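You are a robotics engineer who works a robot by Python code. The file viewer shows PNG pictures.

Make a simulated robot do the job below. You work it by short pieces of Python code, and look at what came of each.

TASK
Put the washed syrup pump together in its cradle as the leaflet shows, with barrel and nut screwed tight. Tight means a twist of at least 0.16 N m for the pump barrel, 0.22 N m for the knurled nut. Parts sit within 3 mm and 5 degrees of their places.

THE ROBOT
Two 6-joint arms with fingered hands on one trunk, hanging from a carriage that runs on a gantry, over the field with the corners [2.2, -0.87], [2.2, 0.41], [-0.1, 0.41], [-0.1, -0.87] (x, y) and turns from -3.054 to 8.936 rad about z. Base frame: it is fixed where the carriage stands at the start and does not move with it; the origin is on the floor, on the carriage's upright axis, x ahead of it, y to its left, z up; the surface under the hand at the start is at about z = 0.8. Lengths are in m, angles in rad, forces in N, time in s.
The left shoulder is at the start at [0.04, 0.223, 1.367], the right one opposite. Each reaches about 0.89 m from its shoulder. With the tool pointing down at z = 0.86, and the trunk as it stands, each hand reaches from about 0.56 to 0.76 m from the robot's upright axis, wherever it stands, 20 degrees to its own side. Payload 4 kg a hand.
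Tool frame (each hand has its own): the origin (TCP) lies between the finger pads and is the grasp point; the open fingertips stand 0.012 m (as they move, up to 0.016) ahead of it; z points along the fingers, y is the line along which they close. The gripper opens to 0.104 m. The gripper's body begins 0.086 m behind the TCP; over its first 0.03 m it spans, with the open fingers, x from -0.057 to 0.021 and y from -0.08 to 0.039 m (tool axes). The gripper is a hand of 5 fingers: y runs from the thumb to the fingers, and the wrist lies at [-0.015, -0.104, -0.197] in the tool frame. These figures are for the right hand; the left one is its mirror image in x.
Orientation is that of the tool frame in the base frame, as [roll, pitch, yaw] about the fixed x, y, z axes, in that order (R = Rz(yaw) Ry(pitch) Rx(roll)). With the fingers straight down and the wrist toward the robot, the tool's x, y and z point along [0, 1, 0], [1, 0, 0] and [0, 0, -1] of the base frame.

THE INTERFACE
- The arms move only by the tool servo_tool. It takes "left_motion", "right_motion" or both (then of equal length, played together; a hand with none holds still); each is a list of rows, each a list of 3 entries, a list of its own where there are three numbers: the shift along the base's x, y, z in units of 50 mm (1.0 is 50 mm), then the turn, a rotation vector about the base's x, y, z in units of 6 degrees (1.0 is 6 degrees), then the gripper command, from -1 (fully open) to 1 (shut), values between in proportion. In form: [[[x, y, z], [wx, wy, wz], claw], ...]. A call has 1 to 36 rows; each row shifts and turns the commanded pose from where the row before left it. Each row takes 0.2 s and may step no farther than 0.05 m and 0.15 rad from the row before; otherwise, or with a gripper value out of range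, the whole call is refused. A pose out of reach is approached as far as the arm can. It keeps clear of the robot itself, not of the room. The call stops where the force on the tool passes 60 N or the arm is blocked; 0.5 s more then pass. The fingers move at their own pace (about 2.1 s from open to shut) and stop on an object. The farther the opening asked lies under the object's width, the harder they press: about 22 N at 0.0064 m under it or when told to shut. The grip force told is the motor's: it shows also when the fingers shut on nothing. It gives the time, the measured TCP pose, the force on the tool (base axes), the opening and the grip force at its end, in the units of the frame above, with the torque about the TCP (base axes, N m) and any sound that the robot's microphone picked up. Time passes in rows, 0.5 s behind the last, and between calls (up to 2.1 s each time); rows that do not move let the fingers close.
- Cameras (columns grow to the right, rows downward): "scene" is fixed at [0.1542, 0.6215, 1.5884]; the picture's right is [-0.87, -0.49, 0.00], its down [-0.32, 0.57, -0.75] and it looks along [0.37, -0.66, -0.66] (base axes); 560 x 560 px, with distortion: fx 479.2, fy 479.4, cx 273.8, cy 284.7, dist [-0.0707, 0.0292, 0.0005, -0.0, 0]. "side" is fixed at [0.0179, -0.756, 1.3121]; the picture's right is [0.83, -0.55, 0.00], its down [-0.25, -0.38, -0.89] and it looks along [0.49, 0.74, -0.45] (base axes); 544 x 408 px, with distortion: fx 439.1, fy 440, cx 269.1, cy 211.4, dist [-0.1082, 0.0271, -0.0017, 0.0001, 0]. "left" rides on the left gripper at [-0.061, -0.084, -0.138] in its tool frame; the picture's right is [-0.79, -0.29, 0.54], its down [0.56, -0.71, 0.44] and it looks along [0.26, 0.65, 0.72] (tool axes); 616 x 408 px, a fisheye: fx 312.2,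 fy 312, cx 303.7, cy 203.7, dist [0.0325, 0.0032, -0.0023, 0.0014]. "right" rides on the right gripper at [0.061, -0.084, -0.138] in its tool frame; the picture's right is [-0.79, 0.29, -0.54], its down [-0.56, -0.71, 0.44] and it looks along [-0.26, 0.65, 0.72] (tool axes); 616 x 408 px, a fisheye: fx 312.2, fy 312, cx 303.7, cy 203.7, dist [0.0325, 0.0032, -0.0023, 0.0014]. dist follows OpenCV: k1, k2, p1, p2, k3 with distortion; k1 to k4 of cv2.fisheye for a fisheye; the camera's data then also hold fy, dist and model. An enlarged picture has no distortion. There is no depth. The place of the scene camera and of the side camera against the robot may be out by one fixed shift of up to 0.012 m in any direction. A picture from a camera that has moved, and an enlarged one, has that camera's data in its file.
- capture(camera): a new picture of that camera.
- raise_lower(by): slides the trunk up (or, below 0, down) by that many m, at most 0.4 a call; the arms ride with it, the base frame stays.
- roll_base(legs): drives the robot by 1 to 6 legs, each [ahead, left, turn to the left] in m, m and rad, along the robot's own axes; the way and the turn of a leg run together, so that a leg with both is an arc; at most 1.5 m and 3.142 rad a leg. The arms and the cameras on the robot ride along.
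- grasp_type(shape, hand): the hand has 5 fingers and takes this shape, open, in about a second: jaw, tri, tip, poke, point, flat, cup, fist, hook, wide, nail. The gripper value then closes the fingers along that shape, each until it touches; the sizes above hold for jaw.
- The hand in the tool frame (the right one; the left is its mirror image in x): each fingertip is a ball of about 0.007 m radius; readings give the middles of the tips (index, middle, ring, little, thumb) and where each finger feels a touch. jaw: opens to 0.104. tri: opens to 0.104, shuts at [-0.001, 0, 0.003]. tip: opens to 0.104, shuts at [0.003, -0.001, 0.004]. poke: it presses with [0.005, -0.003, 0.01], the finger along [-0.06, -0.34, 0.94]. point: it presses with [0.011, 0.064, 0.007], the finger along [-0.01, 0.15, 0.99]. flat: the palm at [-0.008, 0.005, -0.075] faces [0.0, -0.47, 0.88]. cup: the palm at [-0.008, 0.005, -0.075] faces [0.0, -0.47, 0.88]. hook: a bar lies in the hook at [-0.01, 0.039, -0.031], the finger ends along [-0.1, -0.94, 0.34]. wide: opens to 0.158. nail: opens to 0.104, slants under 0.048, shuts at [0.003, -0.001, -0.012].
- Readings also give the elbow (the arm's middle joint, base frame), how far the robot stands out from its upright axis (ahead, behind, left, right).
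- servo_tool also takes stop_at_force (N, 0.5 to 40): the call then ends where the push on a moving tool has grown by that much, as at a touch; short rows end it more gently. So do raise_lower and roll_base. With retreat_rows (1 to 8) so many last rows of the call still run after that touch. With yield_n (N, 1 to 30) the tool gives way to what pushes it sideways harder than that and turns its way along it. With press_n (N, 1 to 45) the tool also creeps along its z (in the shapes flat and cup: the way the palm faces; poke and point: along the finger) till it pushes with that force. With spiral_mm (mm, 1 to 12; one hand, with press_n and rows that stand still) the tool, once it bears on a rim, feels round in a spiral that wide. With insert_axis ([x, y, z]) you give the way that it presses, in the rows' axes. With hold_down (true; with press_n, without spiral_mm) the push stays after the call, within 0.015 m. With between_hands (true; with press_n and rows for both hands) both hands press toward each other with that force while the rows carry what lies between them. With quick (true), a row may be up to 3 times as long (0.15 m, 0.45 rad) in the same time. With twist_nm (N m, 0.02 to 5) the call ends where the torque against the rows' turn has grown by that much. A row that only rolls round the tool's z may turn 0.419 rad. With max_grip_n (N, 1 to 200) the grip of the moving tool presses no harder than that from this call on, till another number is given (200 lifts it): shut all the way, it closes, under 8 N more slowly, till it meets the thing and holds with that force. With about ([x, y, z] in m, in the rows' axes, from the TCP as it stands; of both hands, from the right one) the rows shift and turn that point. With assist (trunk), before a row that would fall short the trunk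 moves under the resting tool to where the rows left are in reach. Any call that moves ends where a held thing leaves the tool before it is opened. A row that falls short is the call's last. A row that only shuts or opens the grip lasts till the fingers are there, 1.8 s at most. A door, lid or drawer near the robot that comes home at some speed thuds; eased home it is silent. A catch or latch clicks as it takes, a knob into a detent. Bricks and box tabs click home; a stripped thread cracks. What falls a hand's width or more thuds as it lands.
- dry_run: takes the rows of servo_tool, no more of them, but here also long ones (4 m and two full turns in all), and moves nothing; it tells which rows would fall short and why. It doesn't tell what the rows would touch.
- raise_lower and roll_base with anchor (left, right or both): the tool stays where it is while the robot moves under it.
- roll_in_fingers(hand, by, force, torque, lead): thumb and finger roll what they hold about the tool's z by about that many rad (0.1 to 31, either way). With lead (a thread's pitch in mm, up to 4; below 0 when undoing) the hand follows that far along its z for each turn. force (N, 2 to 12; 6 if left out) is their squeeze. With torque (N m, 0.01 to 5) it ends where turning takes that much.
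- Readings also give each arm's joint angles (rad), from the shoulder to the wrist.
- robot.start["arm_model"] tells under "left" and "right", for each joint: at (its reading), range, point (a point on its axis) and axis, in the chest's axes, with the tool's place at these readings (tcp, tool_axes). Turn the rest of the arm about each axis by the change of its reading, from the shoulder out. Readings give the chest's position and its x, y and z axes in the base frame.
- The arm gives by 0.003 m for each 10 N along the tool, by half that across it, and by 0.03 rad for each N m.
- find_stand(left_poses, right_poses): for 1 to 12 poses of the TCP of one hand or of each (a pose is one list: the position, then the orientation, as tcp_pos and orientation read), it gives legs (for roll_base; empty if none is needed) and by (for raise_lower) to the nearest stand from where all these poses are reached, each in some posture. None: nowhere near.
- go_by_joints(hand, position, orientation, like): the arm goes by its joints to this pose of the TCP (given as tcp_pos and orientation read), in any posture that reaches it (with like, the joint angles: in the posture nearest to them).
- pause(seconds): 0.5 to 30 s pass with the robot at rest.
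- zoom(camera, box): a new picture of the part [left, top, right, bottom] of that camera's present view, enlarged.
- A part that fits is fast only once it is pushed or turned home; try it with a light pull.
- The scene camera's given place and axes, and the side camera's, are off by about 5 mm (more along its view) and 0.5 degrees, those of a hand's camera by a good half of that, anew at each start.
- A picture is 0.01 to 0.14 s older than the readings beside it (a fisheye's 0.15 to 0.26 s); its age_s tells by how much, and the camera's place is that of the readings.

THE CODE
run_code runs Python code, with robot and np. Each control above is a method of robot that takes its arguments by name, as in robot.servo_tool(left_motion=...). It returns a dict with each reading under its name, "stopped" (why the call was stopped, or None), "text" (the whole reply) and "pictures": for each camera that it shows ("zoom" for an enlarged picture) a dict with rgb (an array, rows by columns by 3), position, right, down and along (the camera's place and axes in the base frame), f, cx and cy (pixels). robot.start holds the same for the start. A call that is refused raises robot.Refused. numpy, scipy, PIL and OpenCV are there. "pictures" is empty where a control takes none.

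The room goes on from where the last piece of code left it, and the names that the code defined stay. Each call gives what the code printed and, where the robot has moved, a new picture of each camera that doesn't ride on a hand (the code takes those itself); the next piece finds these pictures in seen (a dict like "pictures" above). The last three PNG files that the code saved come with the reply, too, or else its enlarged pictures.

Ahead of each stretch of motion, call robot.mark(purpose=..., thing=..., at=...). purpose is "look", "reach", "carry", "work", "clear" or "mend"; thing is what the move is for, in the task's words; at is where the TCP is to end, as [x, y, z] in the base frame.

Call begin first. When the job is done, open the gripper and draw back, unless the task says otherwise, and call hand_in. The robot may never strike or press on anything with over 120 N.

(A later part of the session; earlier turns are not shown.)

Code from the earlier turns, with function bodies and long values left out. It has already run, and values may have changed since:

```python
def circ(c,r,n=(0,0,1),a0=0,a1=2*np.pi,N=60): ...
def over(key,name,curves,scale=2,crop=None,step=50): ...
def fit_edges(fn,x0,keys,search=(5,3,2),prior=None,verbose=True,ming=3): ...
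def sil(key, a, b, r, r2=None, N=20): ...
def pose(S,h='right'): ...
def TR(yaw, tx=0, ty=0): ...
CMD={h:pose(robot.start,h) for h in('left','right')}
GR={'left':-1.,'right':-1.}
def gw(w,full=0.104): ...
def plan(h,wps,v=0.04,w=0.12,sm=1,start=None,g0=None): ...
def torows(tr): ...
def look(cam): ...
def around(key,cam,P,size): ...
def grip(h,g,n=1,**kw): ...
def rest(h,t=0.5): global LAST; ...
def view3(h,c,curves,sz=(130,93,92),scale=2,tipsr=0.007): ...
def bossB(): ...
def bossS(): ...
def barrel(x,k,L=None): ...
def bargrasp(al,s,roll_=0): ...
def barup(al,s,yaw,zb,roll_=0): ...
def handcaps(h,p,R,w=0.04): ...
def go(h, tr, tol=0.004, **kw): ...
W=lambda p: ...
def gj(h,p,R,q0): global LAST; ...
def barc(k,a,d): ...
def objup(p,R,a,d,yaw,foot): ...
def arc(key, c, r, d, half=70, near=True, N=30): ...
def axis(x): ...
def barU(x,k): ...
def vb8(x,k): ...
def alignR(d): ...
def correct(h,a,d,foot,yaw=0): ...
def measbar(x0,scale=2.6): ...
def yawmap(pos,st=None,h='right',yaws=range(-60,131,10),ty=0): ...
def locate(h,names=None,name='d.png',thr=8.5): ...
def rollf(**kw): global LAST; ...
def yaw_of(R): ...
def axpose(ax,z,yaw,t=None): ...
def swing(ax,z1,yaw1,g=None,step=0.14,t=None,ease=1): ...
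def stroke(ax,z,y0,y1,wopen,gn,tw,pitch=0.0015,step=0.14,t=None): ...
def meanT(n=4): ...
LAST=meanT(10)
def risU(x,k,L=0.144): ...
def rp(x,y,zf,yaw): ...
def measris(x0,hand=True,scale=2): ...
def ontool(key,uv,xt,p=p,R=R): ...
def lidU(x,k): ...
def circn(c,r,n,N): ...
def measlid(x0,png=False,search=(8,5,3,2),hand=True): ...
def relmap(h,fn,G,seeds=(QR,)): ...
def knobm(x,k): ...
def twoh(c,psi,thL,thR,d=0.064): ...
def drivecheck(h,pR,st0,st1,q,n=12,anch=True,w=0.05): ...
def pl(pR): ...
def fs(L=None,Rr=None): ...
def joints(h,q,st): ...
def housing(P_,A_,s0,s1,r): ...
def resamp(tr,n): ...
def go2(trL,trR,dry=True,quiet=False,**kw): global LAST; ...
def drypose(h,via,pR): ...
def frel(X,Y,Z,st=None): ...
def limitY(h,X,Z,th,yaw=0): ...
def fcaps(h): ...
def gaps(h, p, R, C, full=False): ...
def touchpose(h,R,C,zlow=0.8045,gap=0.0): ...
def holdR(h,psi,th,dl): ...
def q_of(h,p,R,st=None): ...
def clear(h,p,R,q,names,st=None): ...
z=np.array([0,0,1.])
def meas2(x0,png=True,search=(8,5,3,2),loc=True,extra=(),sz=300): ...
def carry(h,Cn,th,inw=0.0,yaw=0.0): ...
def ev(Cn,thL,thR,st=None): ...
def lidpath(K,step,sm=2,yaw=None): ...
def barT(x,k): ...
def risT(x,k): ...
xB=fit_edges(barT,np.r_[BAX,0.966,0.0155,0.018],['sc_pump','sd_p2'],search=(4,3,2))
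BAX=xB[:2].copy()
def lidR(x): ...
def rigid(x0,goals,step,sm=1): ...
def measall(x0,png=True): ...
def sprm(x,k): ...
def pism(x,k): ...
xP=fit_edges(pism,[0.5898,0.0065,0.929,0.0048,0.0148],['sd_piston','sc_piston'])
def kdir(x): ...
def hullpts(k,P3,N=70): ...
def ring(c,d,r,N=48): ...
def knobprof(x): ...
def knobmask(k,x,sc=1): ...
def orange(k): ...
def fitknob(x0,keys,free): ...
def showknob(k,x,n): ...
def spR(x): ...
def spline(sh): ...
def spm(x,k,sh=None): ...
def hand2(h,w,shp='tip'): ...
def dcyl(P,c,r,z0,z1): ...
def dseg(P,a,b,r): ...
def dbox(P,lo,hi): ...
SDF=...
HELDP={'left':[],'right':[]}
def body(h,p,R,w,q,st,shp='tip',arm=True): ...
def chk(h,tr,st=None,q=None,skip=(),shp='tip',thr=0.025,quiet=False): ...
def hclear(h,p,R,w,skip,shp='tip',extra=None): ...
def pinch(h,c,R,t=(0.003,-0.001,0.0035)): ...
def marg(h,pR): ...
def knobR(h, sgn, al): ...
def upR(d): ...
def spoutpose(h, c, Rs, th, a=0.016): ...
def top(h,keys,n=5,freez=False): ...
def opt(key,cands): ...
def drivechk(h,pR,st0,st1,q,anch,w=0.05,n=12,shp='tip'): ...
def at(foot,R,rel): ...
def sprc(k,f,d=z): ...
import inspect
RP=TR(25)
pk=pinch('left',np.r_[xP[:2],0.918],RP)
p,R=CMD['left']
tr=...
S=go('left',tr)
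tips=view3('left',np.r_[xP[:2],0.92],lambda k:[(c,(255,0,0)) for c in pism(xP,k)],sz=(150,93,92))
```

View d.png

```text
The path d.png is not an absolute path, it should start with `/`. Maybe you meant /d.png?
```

```python
xq=fit_edges(pism,xP,['h','sc','sd'],prior=[0.005,0.005,0.002,0.0002,0.0002])
pk=pinch('left',np.r_[xq[:2],0.918],RP)
tr=plan('left',[(pk[0]+z*0.012,RP,gw(0.026),0.012),(pk[0],RP,gw(0.022),0.008)],sm=1)
chk('left',tr)
S=go('left',tr)
look('left'); 
p,R=pose(S,'left'); print(p-pk[0])
rest('left'); look('left'); locate('left',name='e.png')
tips=view3('left',np.r_[xP[:2],0.92],lambda k:[(c,(255,0,0)) for c in pism(xq,k)],sz=(150,93,92))
p,R=CMD['left']; print('rod in tool',R.T@(np.r_[xq[:2],0.918]-p), LAST['left_fingertips'])
```

```text
fit [0.5907 0.0069 0.9289 0.0049 0.0146] med res 0.48 248
left rows 4 margin 0.68 sv 0.111 ikerr 0.0000 dq 0.03 q [ 0.18  0.48  0.    1.18 -0.02 -0.94  0.9 ] {'piston': (0.0054, 'th2', 4)}
t=359.3 left p [0.5884 0.0101 0.9216] err mm [-1.9  0.   0.1] deg [0.27 0.23 0.16] F [-0.9, -0.9, 1.3] T [0.0, 0.0, -0.01] w 0.0231 ff 0.2 stopped None
    ["left joints allow a turn about the tool's z of: [1.396, -1.222]"]
[-0.0019  0.      0.0001]
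t=359.8 left p [0.5885 0.0099 0.9218] err mm [-1.8 -0.2  0.3] deg [0.3  0.18 0.16] F [0.4, 0.0, 0.8] T [0.03, -0.01, 0.0] w 0.0229 ff 0.0 stopped None
    ['left_mean force: [0.04, 0.17, 0.12]']
locate [0.5898 0.0099 0.922 ] -read [ 1.3 -0.   0.2] -cmd [-0.5 -0.2  0.5] [('k_mp', 0.2), ('w1', 0.4), ('w2', 0.3)]
rod in tool [-0.003  -0.0004  0.004 ] [[-0.0068, 0.0169, 0.004], [0.0101, -0.0037, -0.0467], [0.0258, -0.0076, -0.0552], [0.0419, -0.0097, -0.0619], [0.0001, -0.0196, 0.0033]]
at 360 s; pictures: scene, side, a.png, b.png, c.png
```

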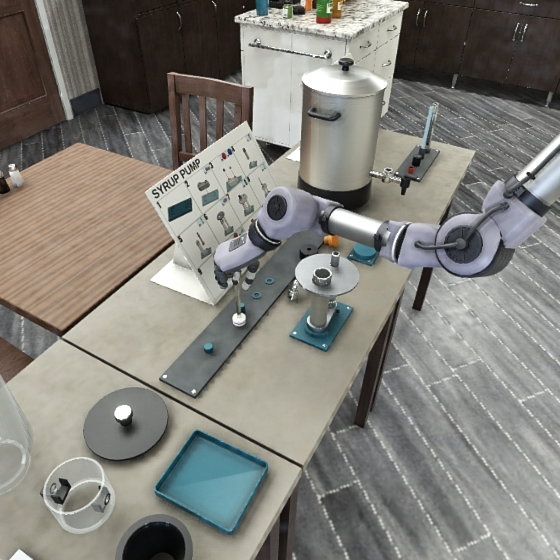

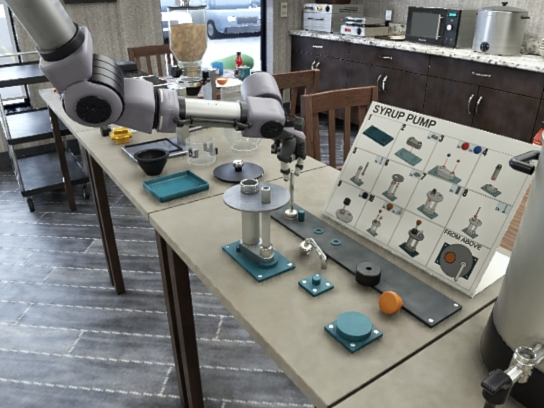

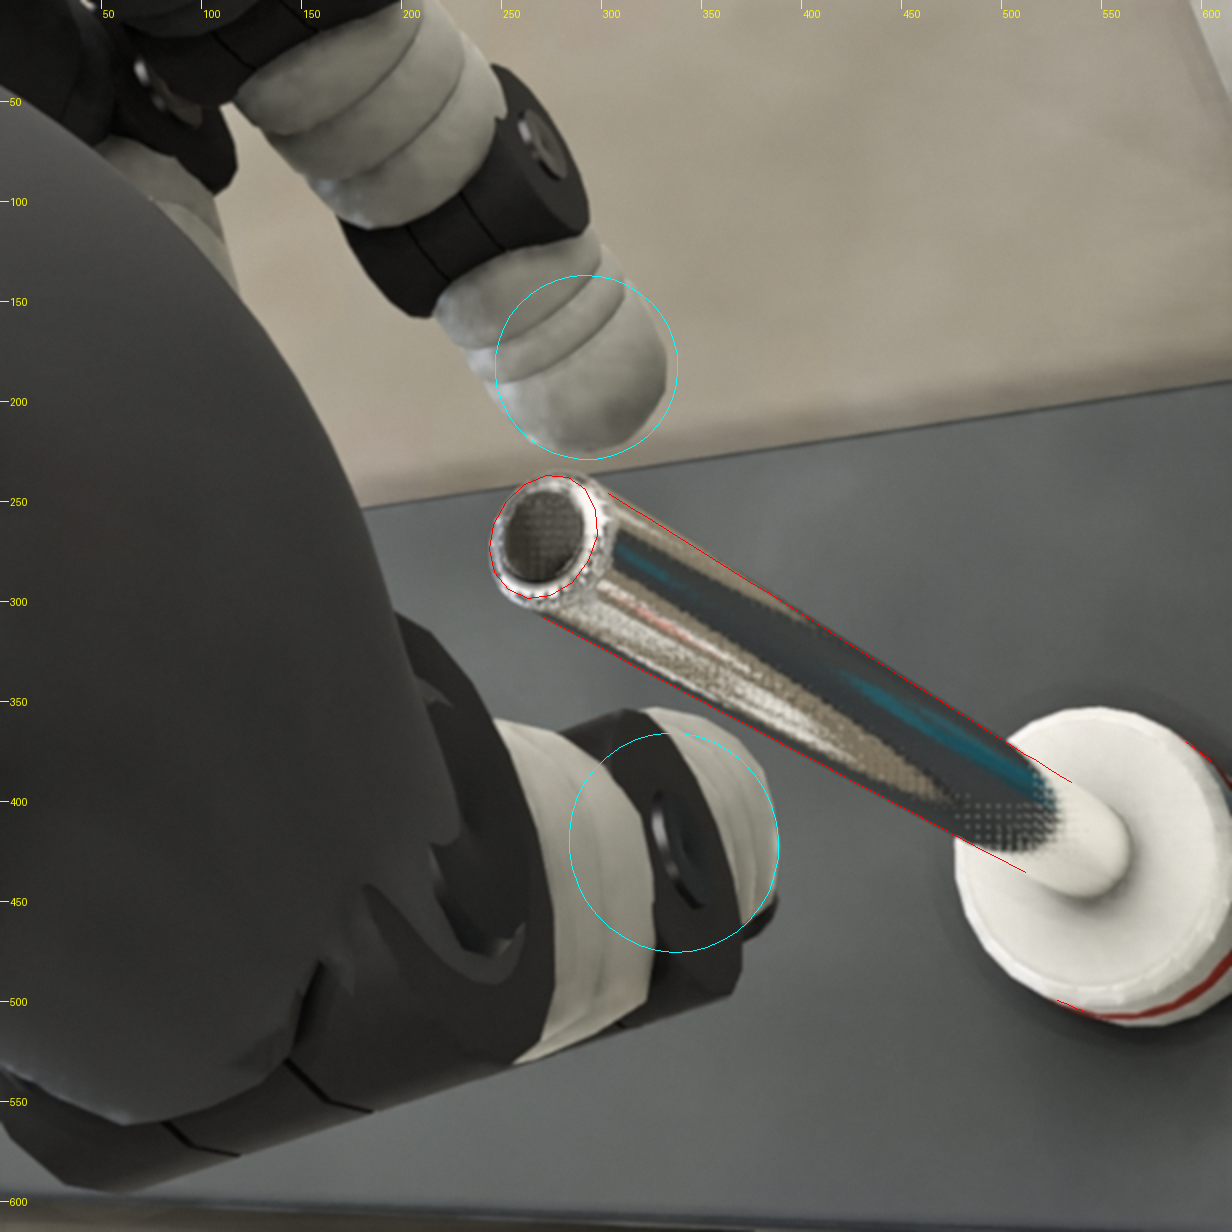

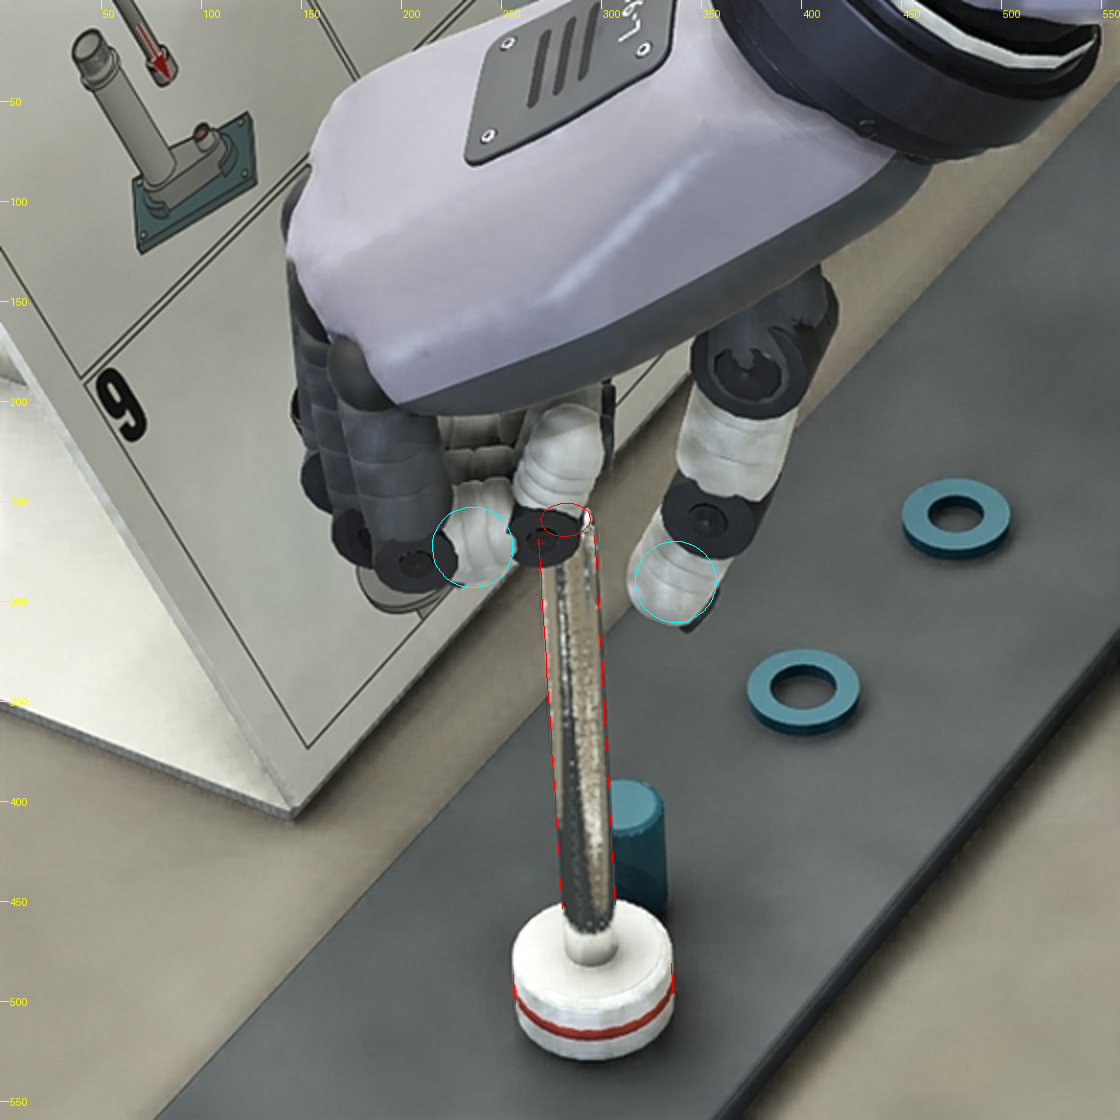

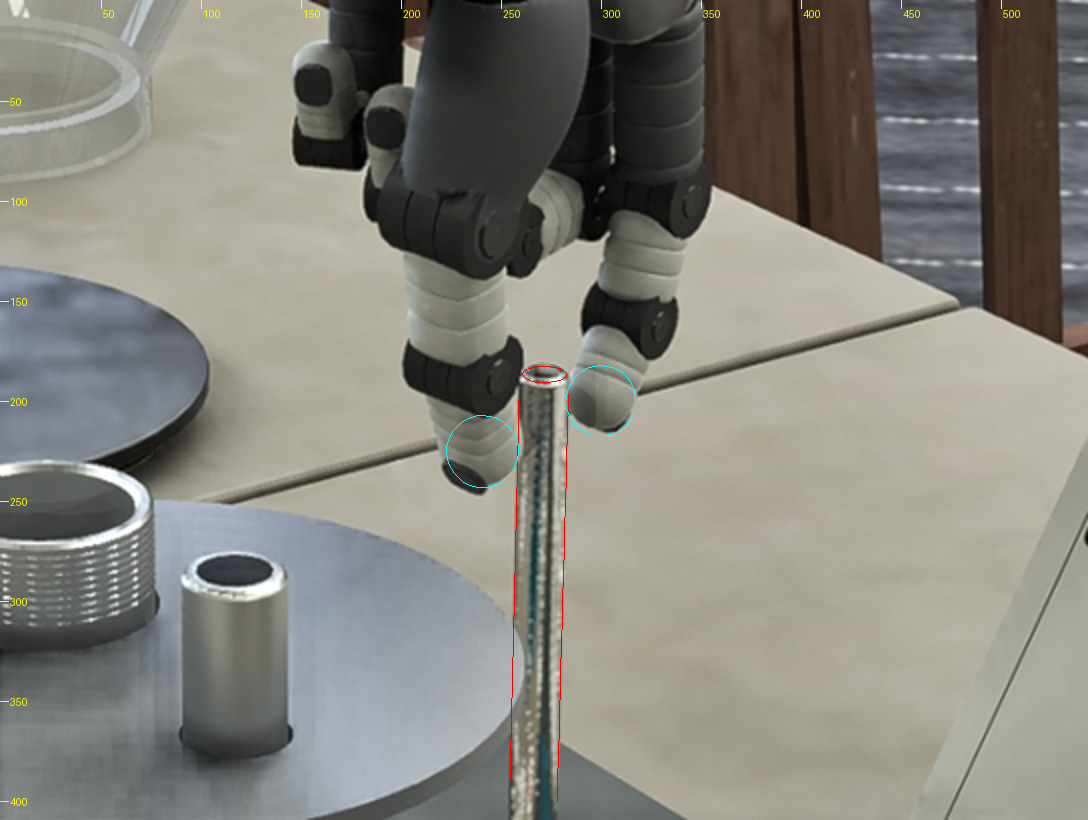

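```python
S=grip('left',1.0,max_grip_n=7.5)
print(S['left_fingertips'],S['left_touch'])
look('left')
tips=view3('left',np.r_[xP[:2],0.88],lambda k:[(c,(255,0,0)) for c in pism(xq,k)],sz=(170,93,92))
```

```text
t=361.3 left p [0.5883 0.0101 0.9214] err mm [-1.5  0.2 -0.6] deg [ 0.07  0.02 -0.02] F [-0.2, 0.5, 0.1] T [-0.02, 0.0, -0.01] w 0.007 ff 7.6 stopped None
    ["left joints allow a turn about the tool's z of: [1.396, -1.222]", 'left_mean force: [-0.27, -0.2, 0.03]', 'left_touch: [[-0.0045, 0.0049, 0.0038], -, -, -, [-0.0004, -0.0041, 0.0023]]']
[[-0.0053, 0.0087, 0.0042], [0.0096, -0.0044, -0.0511], [0.026, -0.0069, -0.0598], [0.042, -0.0104, -0.0651], [0.0018, -0.0088, 0.003]] [[-0.0045, 0.0049, 0.0038], None, None, None, [-0.0004, -0.0041, 0.0023]]
at 361 s; pictures: scene, side, a.png, b.png, c.png
```

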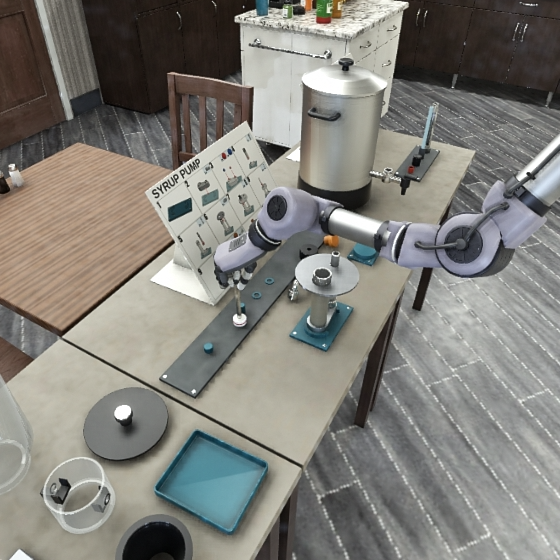

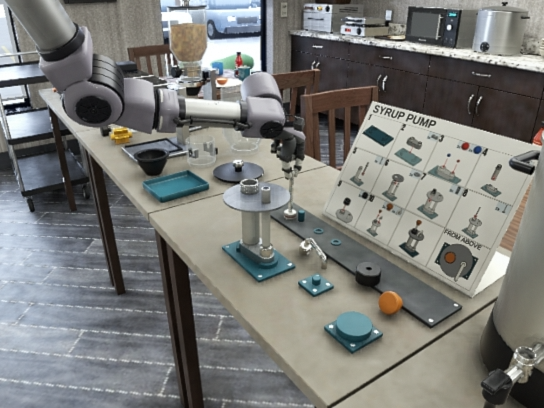

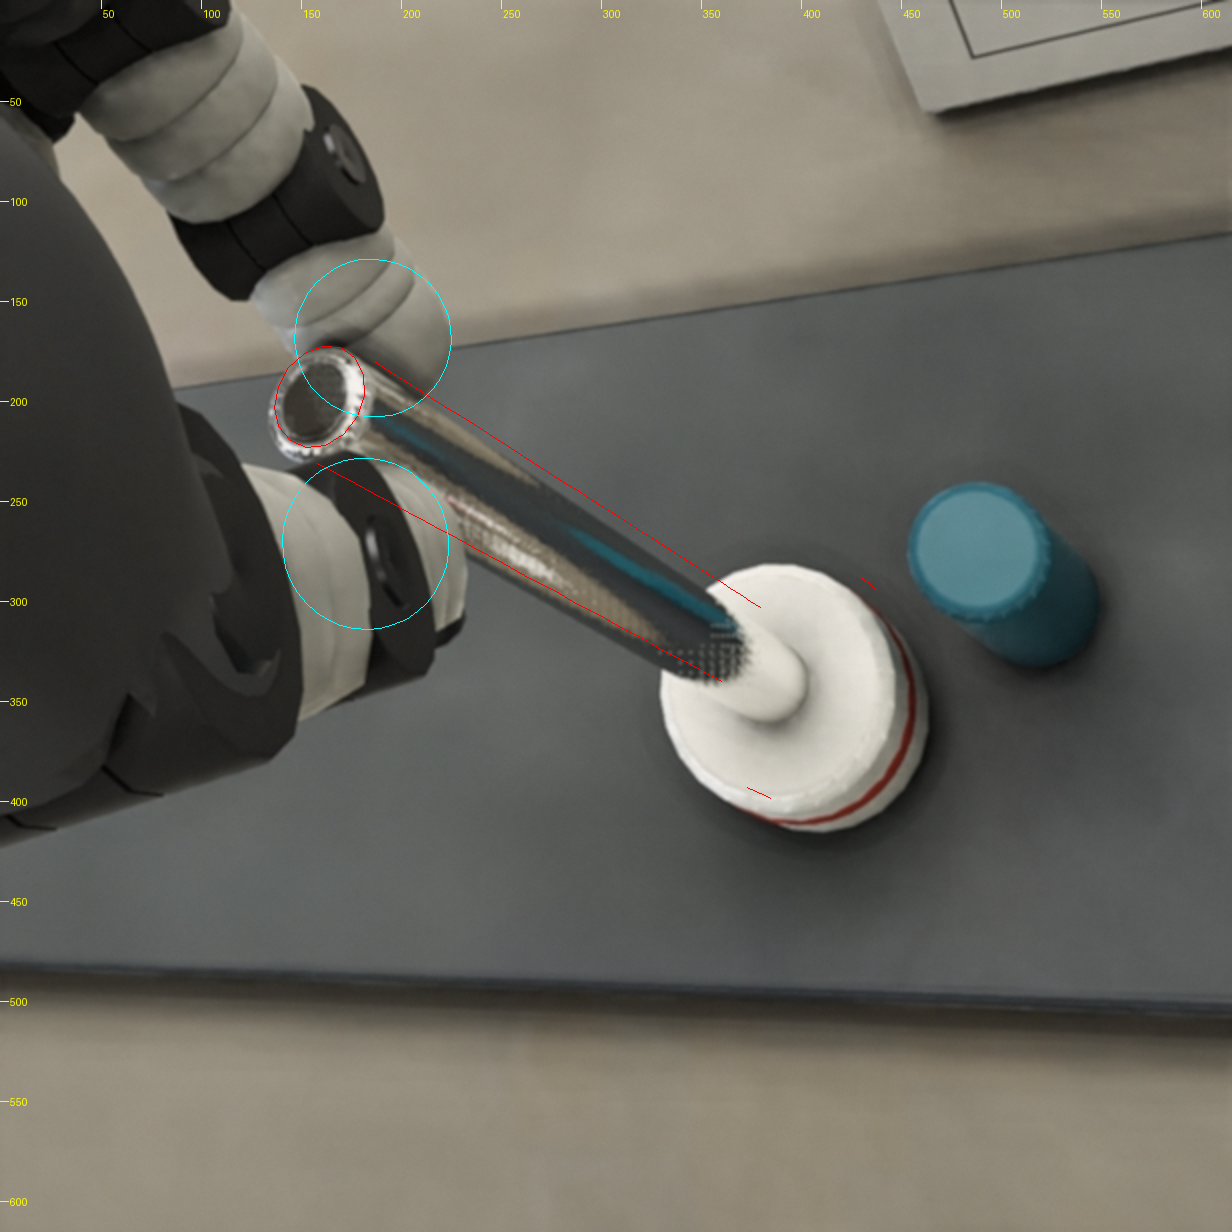

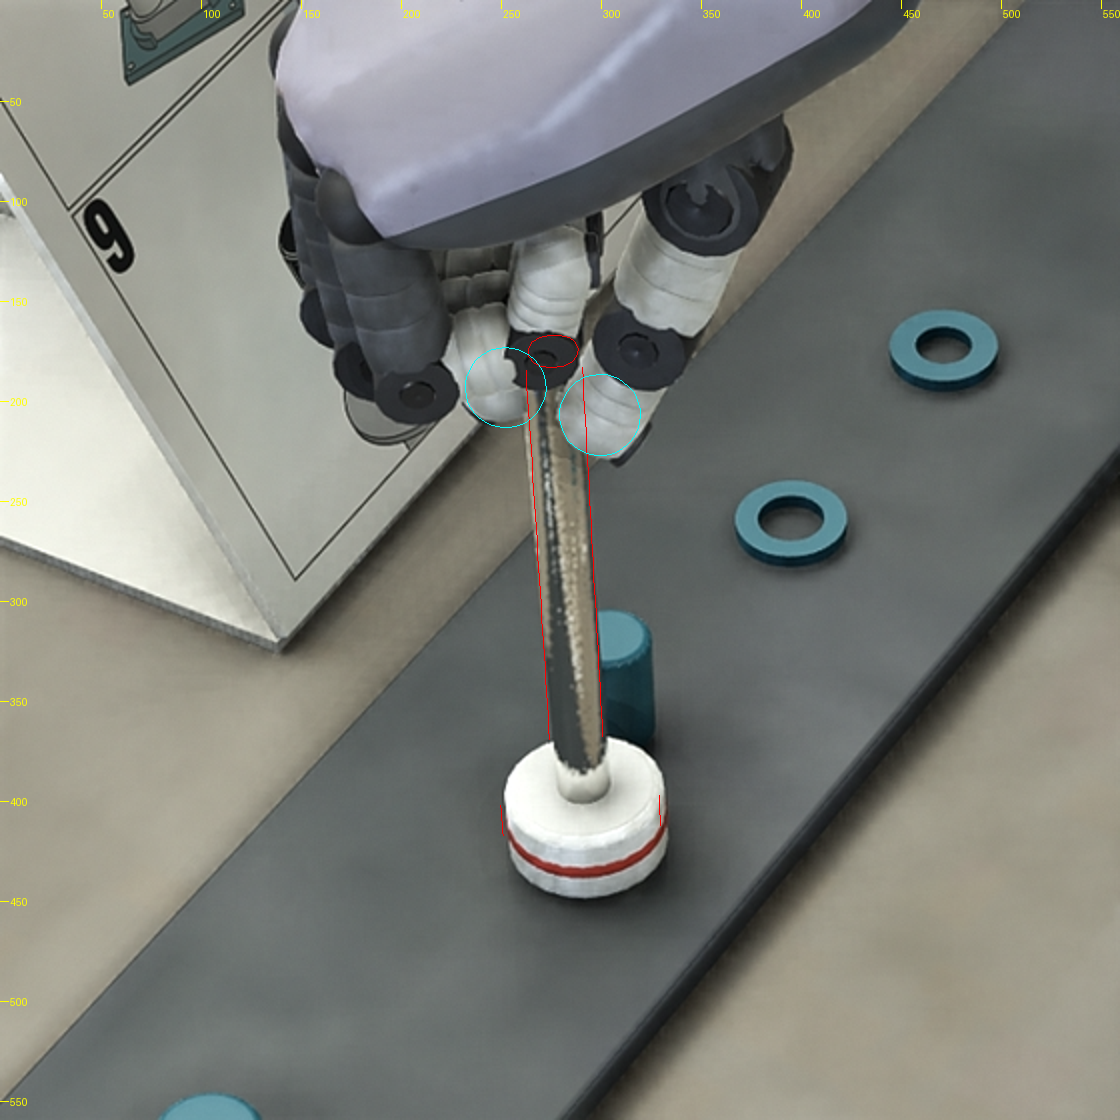

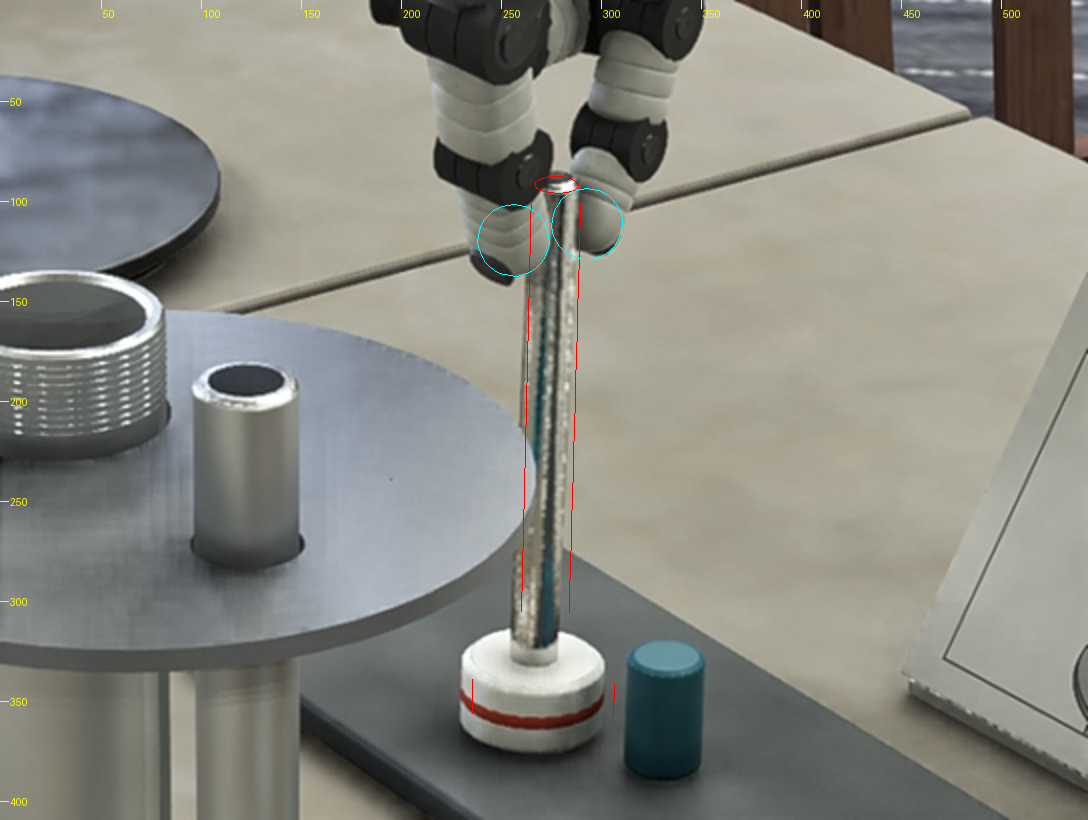

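```python
def pis2(x,k,r1=0.0048,r2=0.0146):
    f=np.array(x[:3]); d=np.array([x[3],x[4],1.]); d/=np.linalg.norm(d)
    return sil(k,f+d*0.024,f+d*0.098,r1,N=30)+sil(k,f+d*0.002,f+d*0.0115,r2,N=10)+[arc(k,f,r2-0.0003,d,True) if False else circ(f+d*0.1205,r1-0.0005,d,N=16)]
x0=np.array([0.588,0.007,0.8085,0.02,0.0])
xq2=fit_edges(pis2,x0,['h','sc','sd'],search=(7,4,2),prior=[0.005,0.005,0.0003,0.05,0.05])
p,R=CMD['left']; relP=R.T@(xq2[:3]-p); dP=R.T@np.array([xq2[3],xq2[4],1.]); dP/=np.linalg.norm(dP); print(relP,dP)
SDF.pop('piston',None); HELDP['left']=[(relP+dP*0.014,relP+dP*0.015,0.0146),(relP+dP*0.02,relP+dP*0.11,0.005)]
R2=upR(-(R@dP))@R; print(R2@dP)
tgt=at(np.r_[BAX,0.9657+0.012],R2,relP)
tr=plan('left',[(p+z*0.02,R,None,0.01),(p+np.array([-0.025,-0.01,0.12]),R2,None,0.035),(tgt[0]+np.array([0.06,0.025,0.012]),R2,None,0.03),(tgt[0]+z*0.008,R2,None,0.025),(tgt[0],R2,None,0.008)],sm=3)
chk('left',tr)
```

```text
fit [ 0.5885  0.0083  0.808   0.0195 -0.0037] med res 0.58 251
[-0.0014 -0.0017  0.114 ] [-0.0069  0.0152 -0.9999]
[-0.  0.  1.]
left rows 16 margin 0.27 sv 0.050 ikerr 0.0000 dq 0.13 q [-0.23  0.58  0.    2.25 -0.03 -1.64  1.12] {'barrel': (0.0114, 'held', 16), 'table': (0.0064, 'held', 0), 'rack': (-0.0011, 'held', 0), 'pegs': (0.0097, 'held', 0)}
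at 361 s; pictures: none, as the robot has not moved
```

```python
robot.mark(purpose='carry',thing='piston',at=[float(BAX[0]),float(BAX[1]),1.028])
S=go('left',tr)
rest('left'); look('left'); locate('left',name='e.png')
p,R=CMD['left']; f=p+R@relP; d=R@dP; x0=np.r_[f,d[:2]/d[2]]; print(x0)
mouth=[(circ(np.r_[BAX,0.9657],0.0185),(0,255,0))]
tips=view3('left',np.r_[BAX,1.01],lambda k:[(c,(255,0,0)) for c in pis2(x0,k)]+mouth,sz=(200,93,92))
```

```text
t=364.9 left p [ 0.4289 -0.0632  1.0921] err mm [-1.9 -0.3  0.4] deg [-0.33 -0.12 -0.48] F [0.5, 0.4, -0.3] T [-0.05, -0.01, 0.0] w 0.007 ff 7.7 stopped None
    ["left joints allow a turn about the tool's z of: [0.349, -0.698]", 'left_touch: [[-0.0053, 0.0046, 0.0025], -, -, -, [-0.0024, -0.0035, 0.0023]]']
t=365.4 left p [ 0.4289 -0.0632  1.092 ] err mm [-1.9 -0.3  0.3] deg [-0.33 -0.12 -0.48] F [-0.1, -1.1, -0.7] T [0.01, 0.0, -0.02] w 0.007 ff 7.5 stopped None
    ['left_mean force: [-0.02, 0.08, -1.17]', 'left_touch: [[-0.0048, 0.0051, 0.0039], -, -, -, [-0.0028, -0.0038, 0.0029]]']
locate [ 0.4302 -0.0634  1.0913] -read [ 1.3 -0.2 -0.7] -cmd [-0.6 -0.5 -0.4] [('c_mm', 0.5), ('p_pp', 0.3), ('p_pm', 0.3), ('p_mp', 0.4), ('p_mm', 0.4), ('w1', 0.7), ('w2', 0.3)]
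[ 0.4313 -0.0659  0.9773 -0.0011  0.0045]
at 365 s; pictures: scene, side, a.png, b.png, c.png
```

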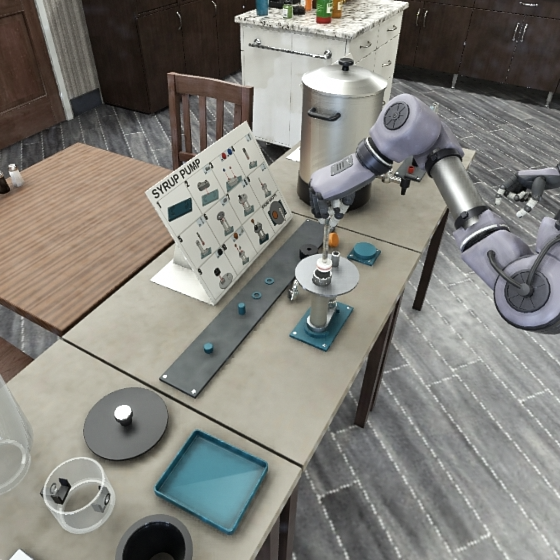

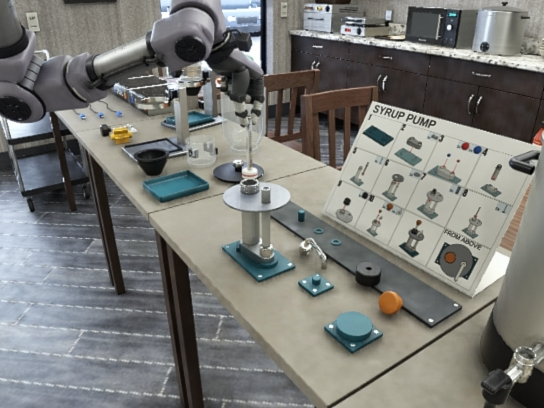

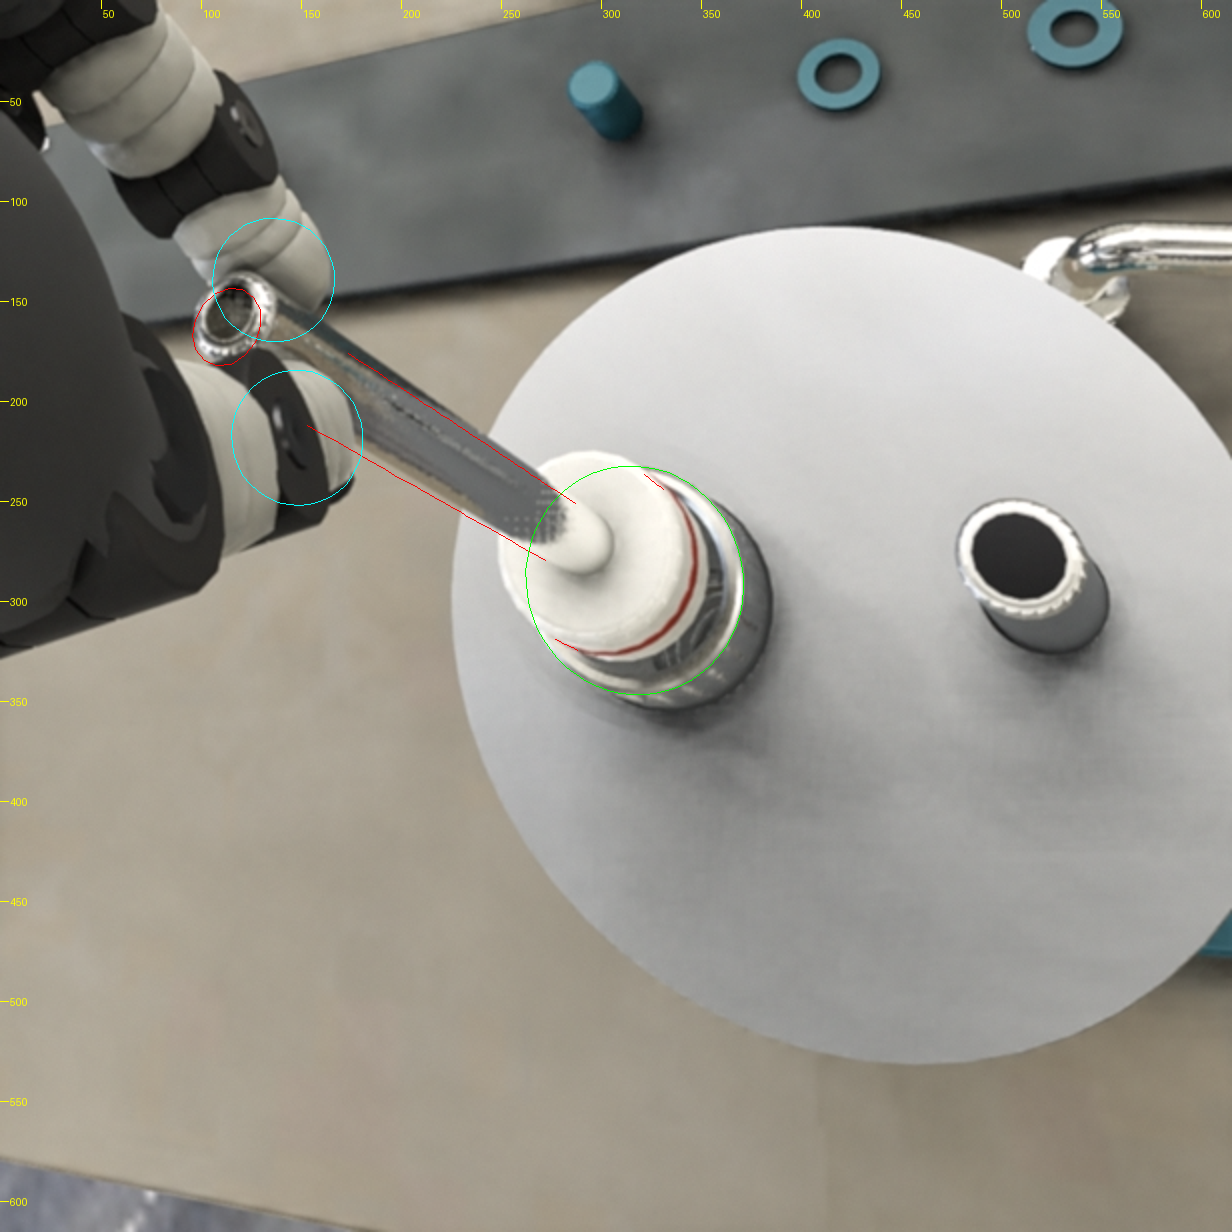

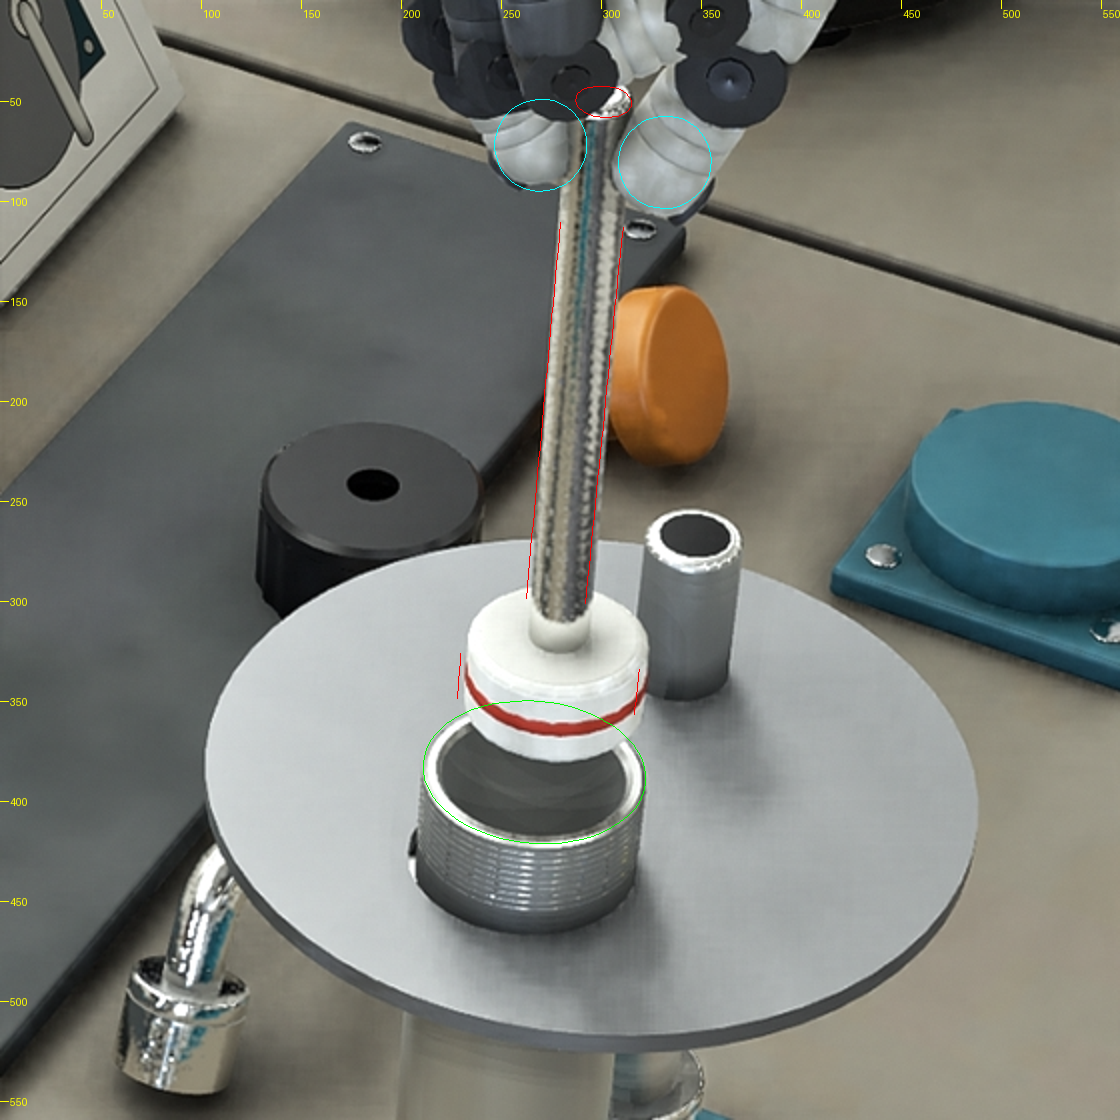

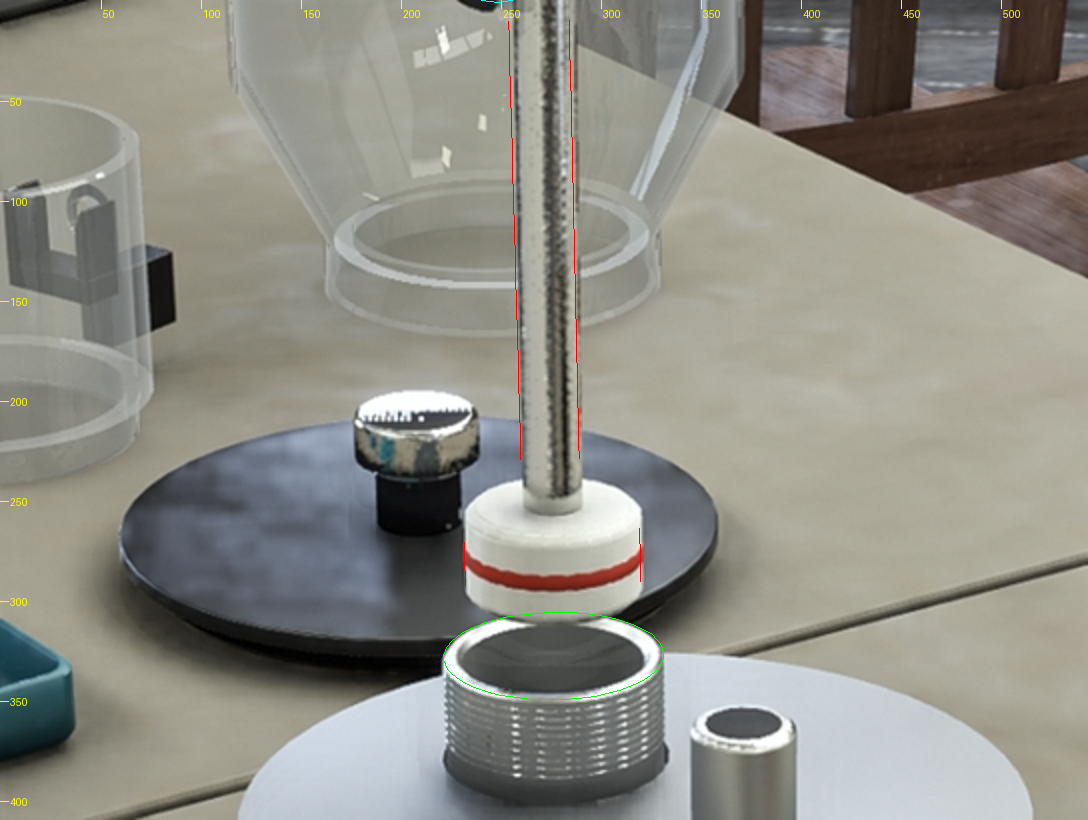

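```python
def pis3(x,k,r1=0.0048,r2=0.0147):
    f=np.array(x[:3]); d=np.array([x[3],x[4],1.]); d/=np.linalg.norm(d)
    c=sil(k,f+d*0.026,f+d*0.092,r1,N=30)
    if k!='h': c+=sil(k,f+d*0.002,f+d*0.0115,r2,N=14)+[arc(k,f+d*0.0003,r2-0.0005,d,half=50),arc(k,f+d*0.0138,r2-0.0007,d,half=80,near=False)]
    else: c+=[arc(k,f+d*0.0138,r2-0.0005,d,half=80,near=False)]
    return c
xq3=fit_edges(pis3,x0,['h','sc','sd'],search=(9,5,3,2),prior=[0.005,0.005,0.001,0.05,0.05])
xq3b=fit_edges(pis3,xq3,['sc','sd'],search=(3,2),prior=[0.005,0.005,0.001,0.05,0.05])
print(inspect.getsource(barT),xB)
for k,n in zip(['h','sc','sd'],'abc'): over(k,n+'.png',[(c,(255,0,0)) for c in pis3(xq3,k)]+mouth,scale=2)
```

```text
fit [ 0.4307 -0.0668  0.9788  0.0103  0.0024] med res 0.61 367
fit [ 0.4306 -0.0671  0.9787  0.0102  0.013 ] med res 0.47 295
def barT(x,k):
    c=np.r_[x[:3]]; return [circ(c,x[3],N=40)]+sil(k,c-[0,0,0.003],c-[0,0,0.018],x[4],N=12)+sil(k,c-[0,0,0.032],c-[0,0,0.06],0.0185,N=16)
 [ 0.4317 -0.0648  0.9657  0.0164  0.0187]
at 365 s; pictures: a.png, b.png, c.png
```

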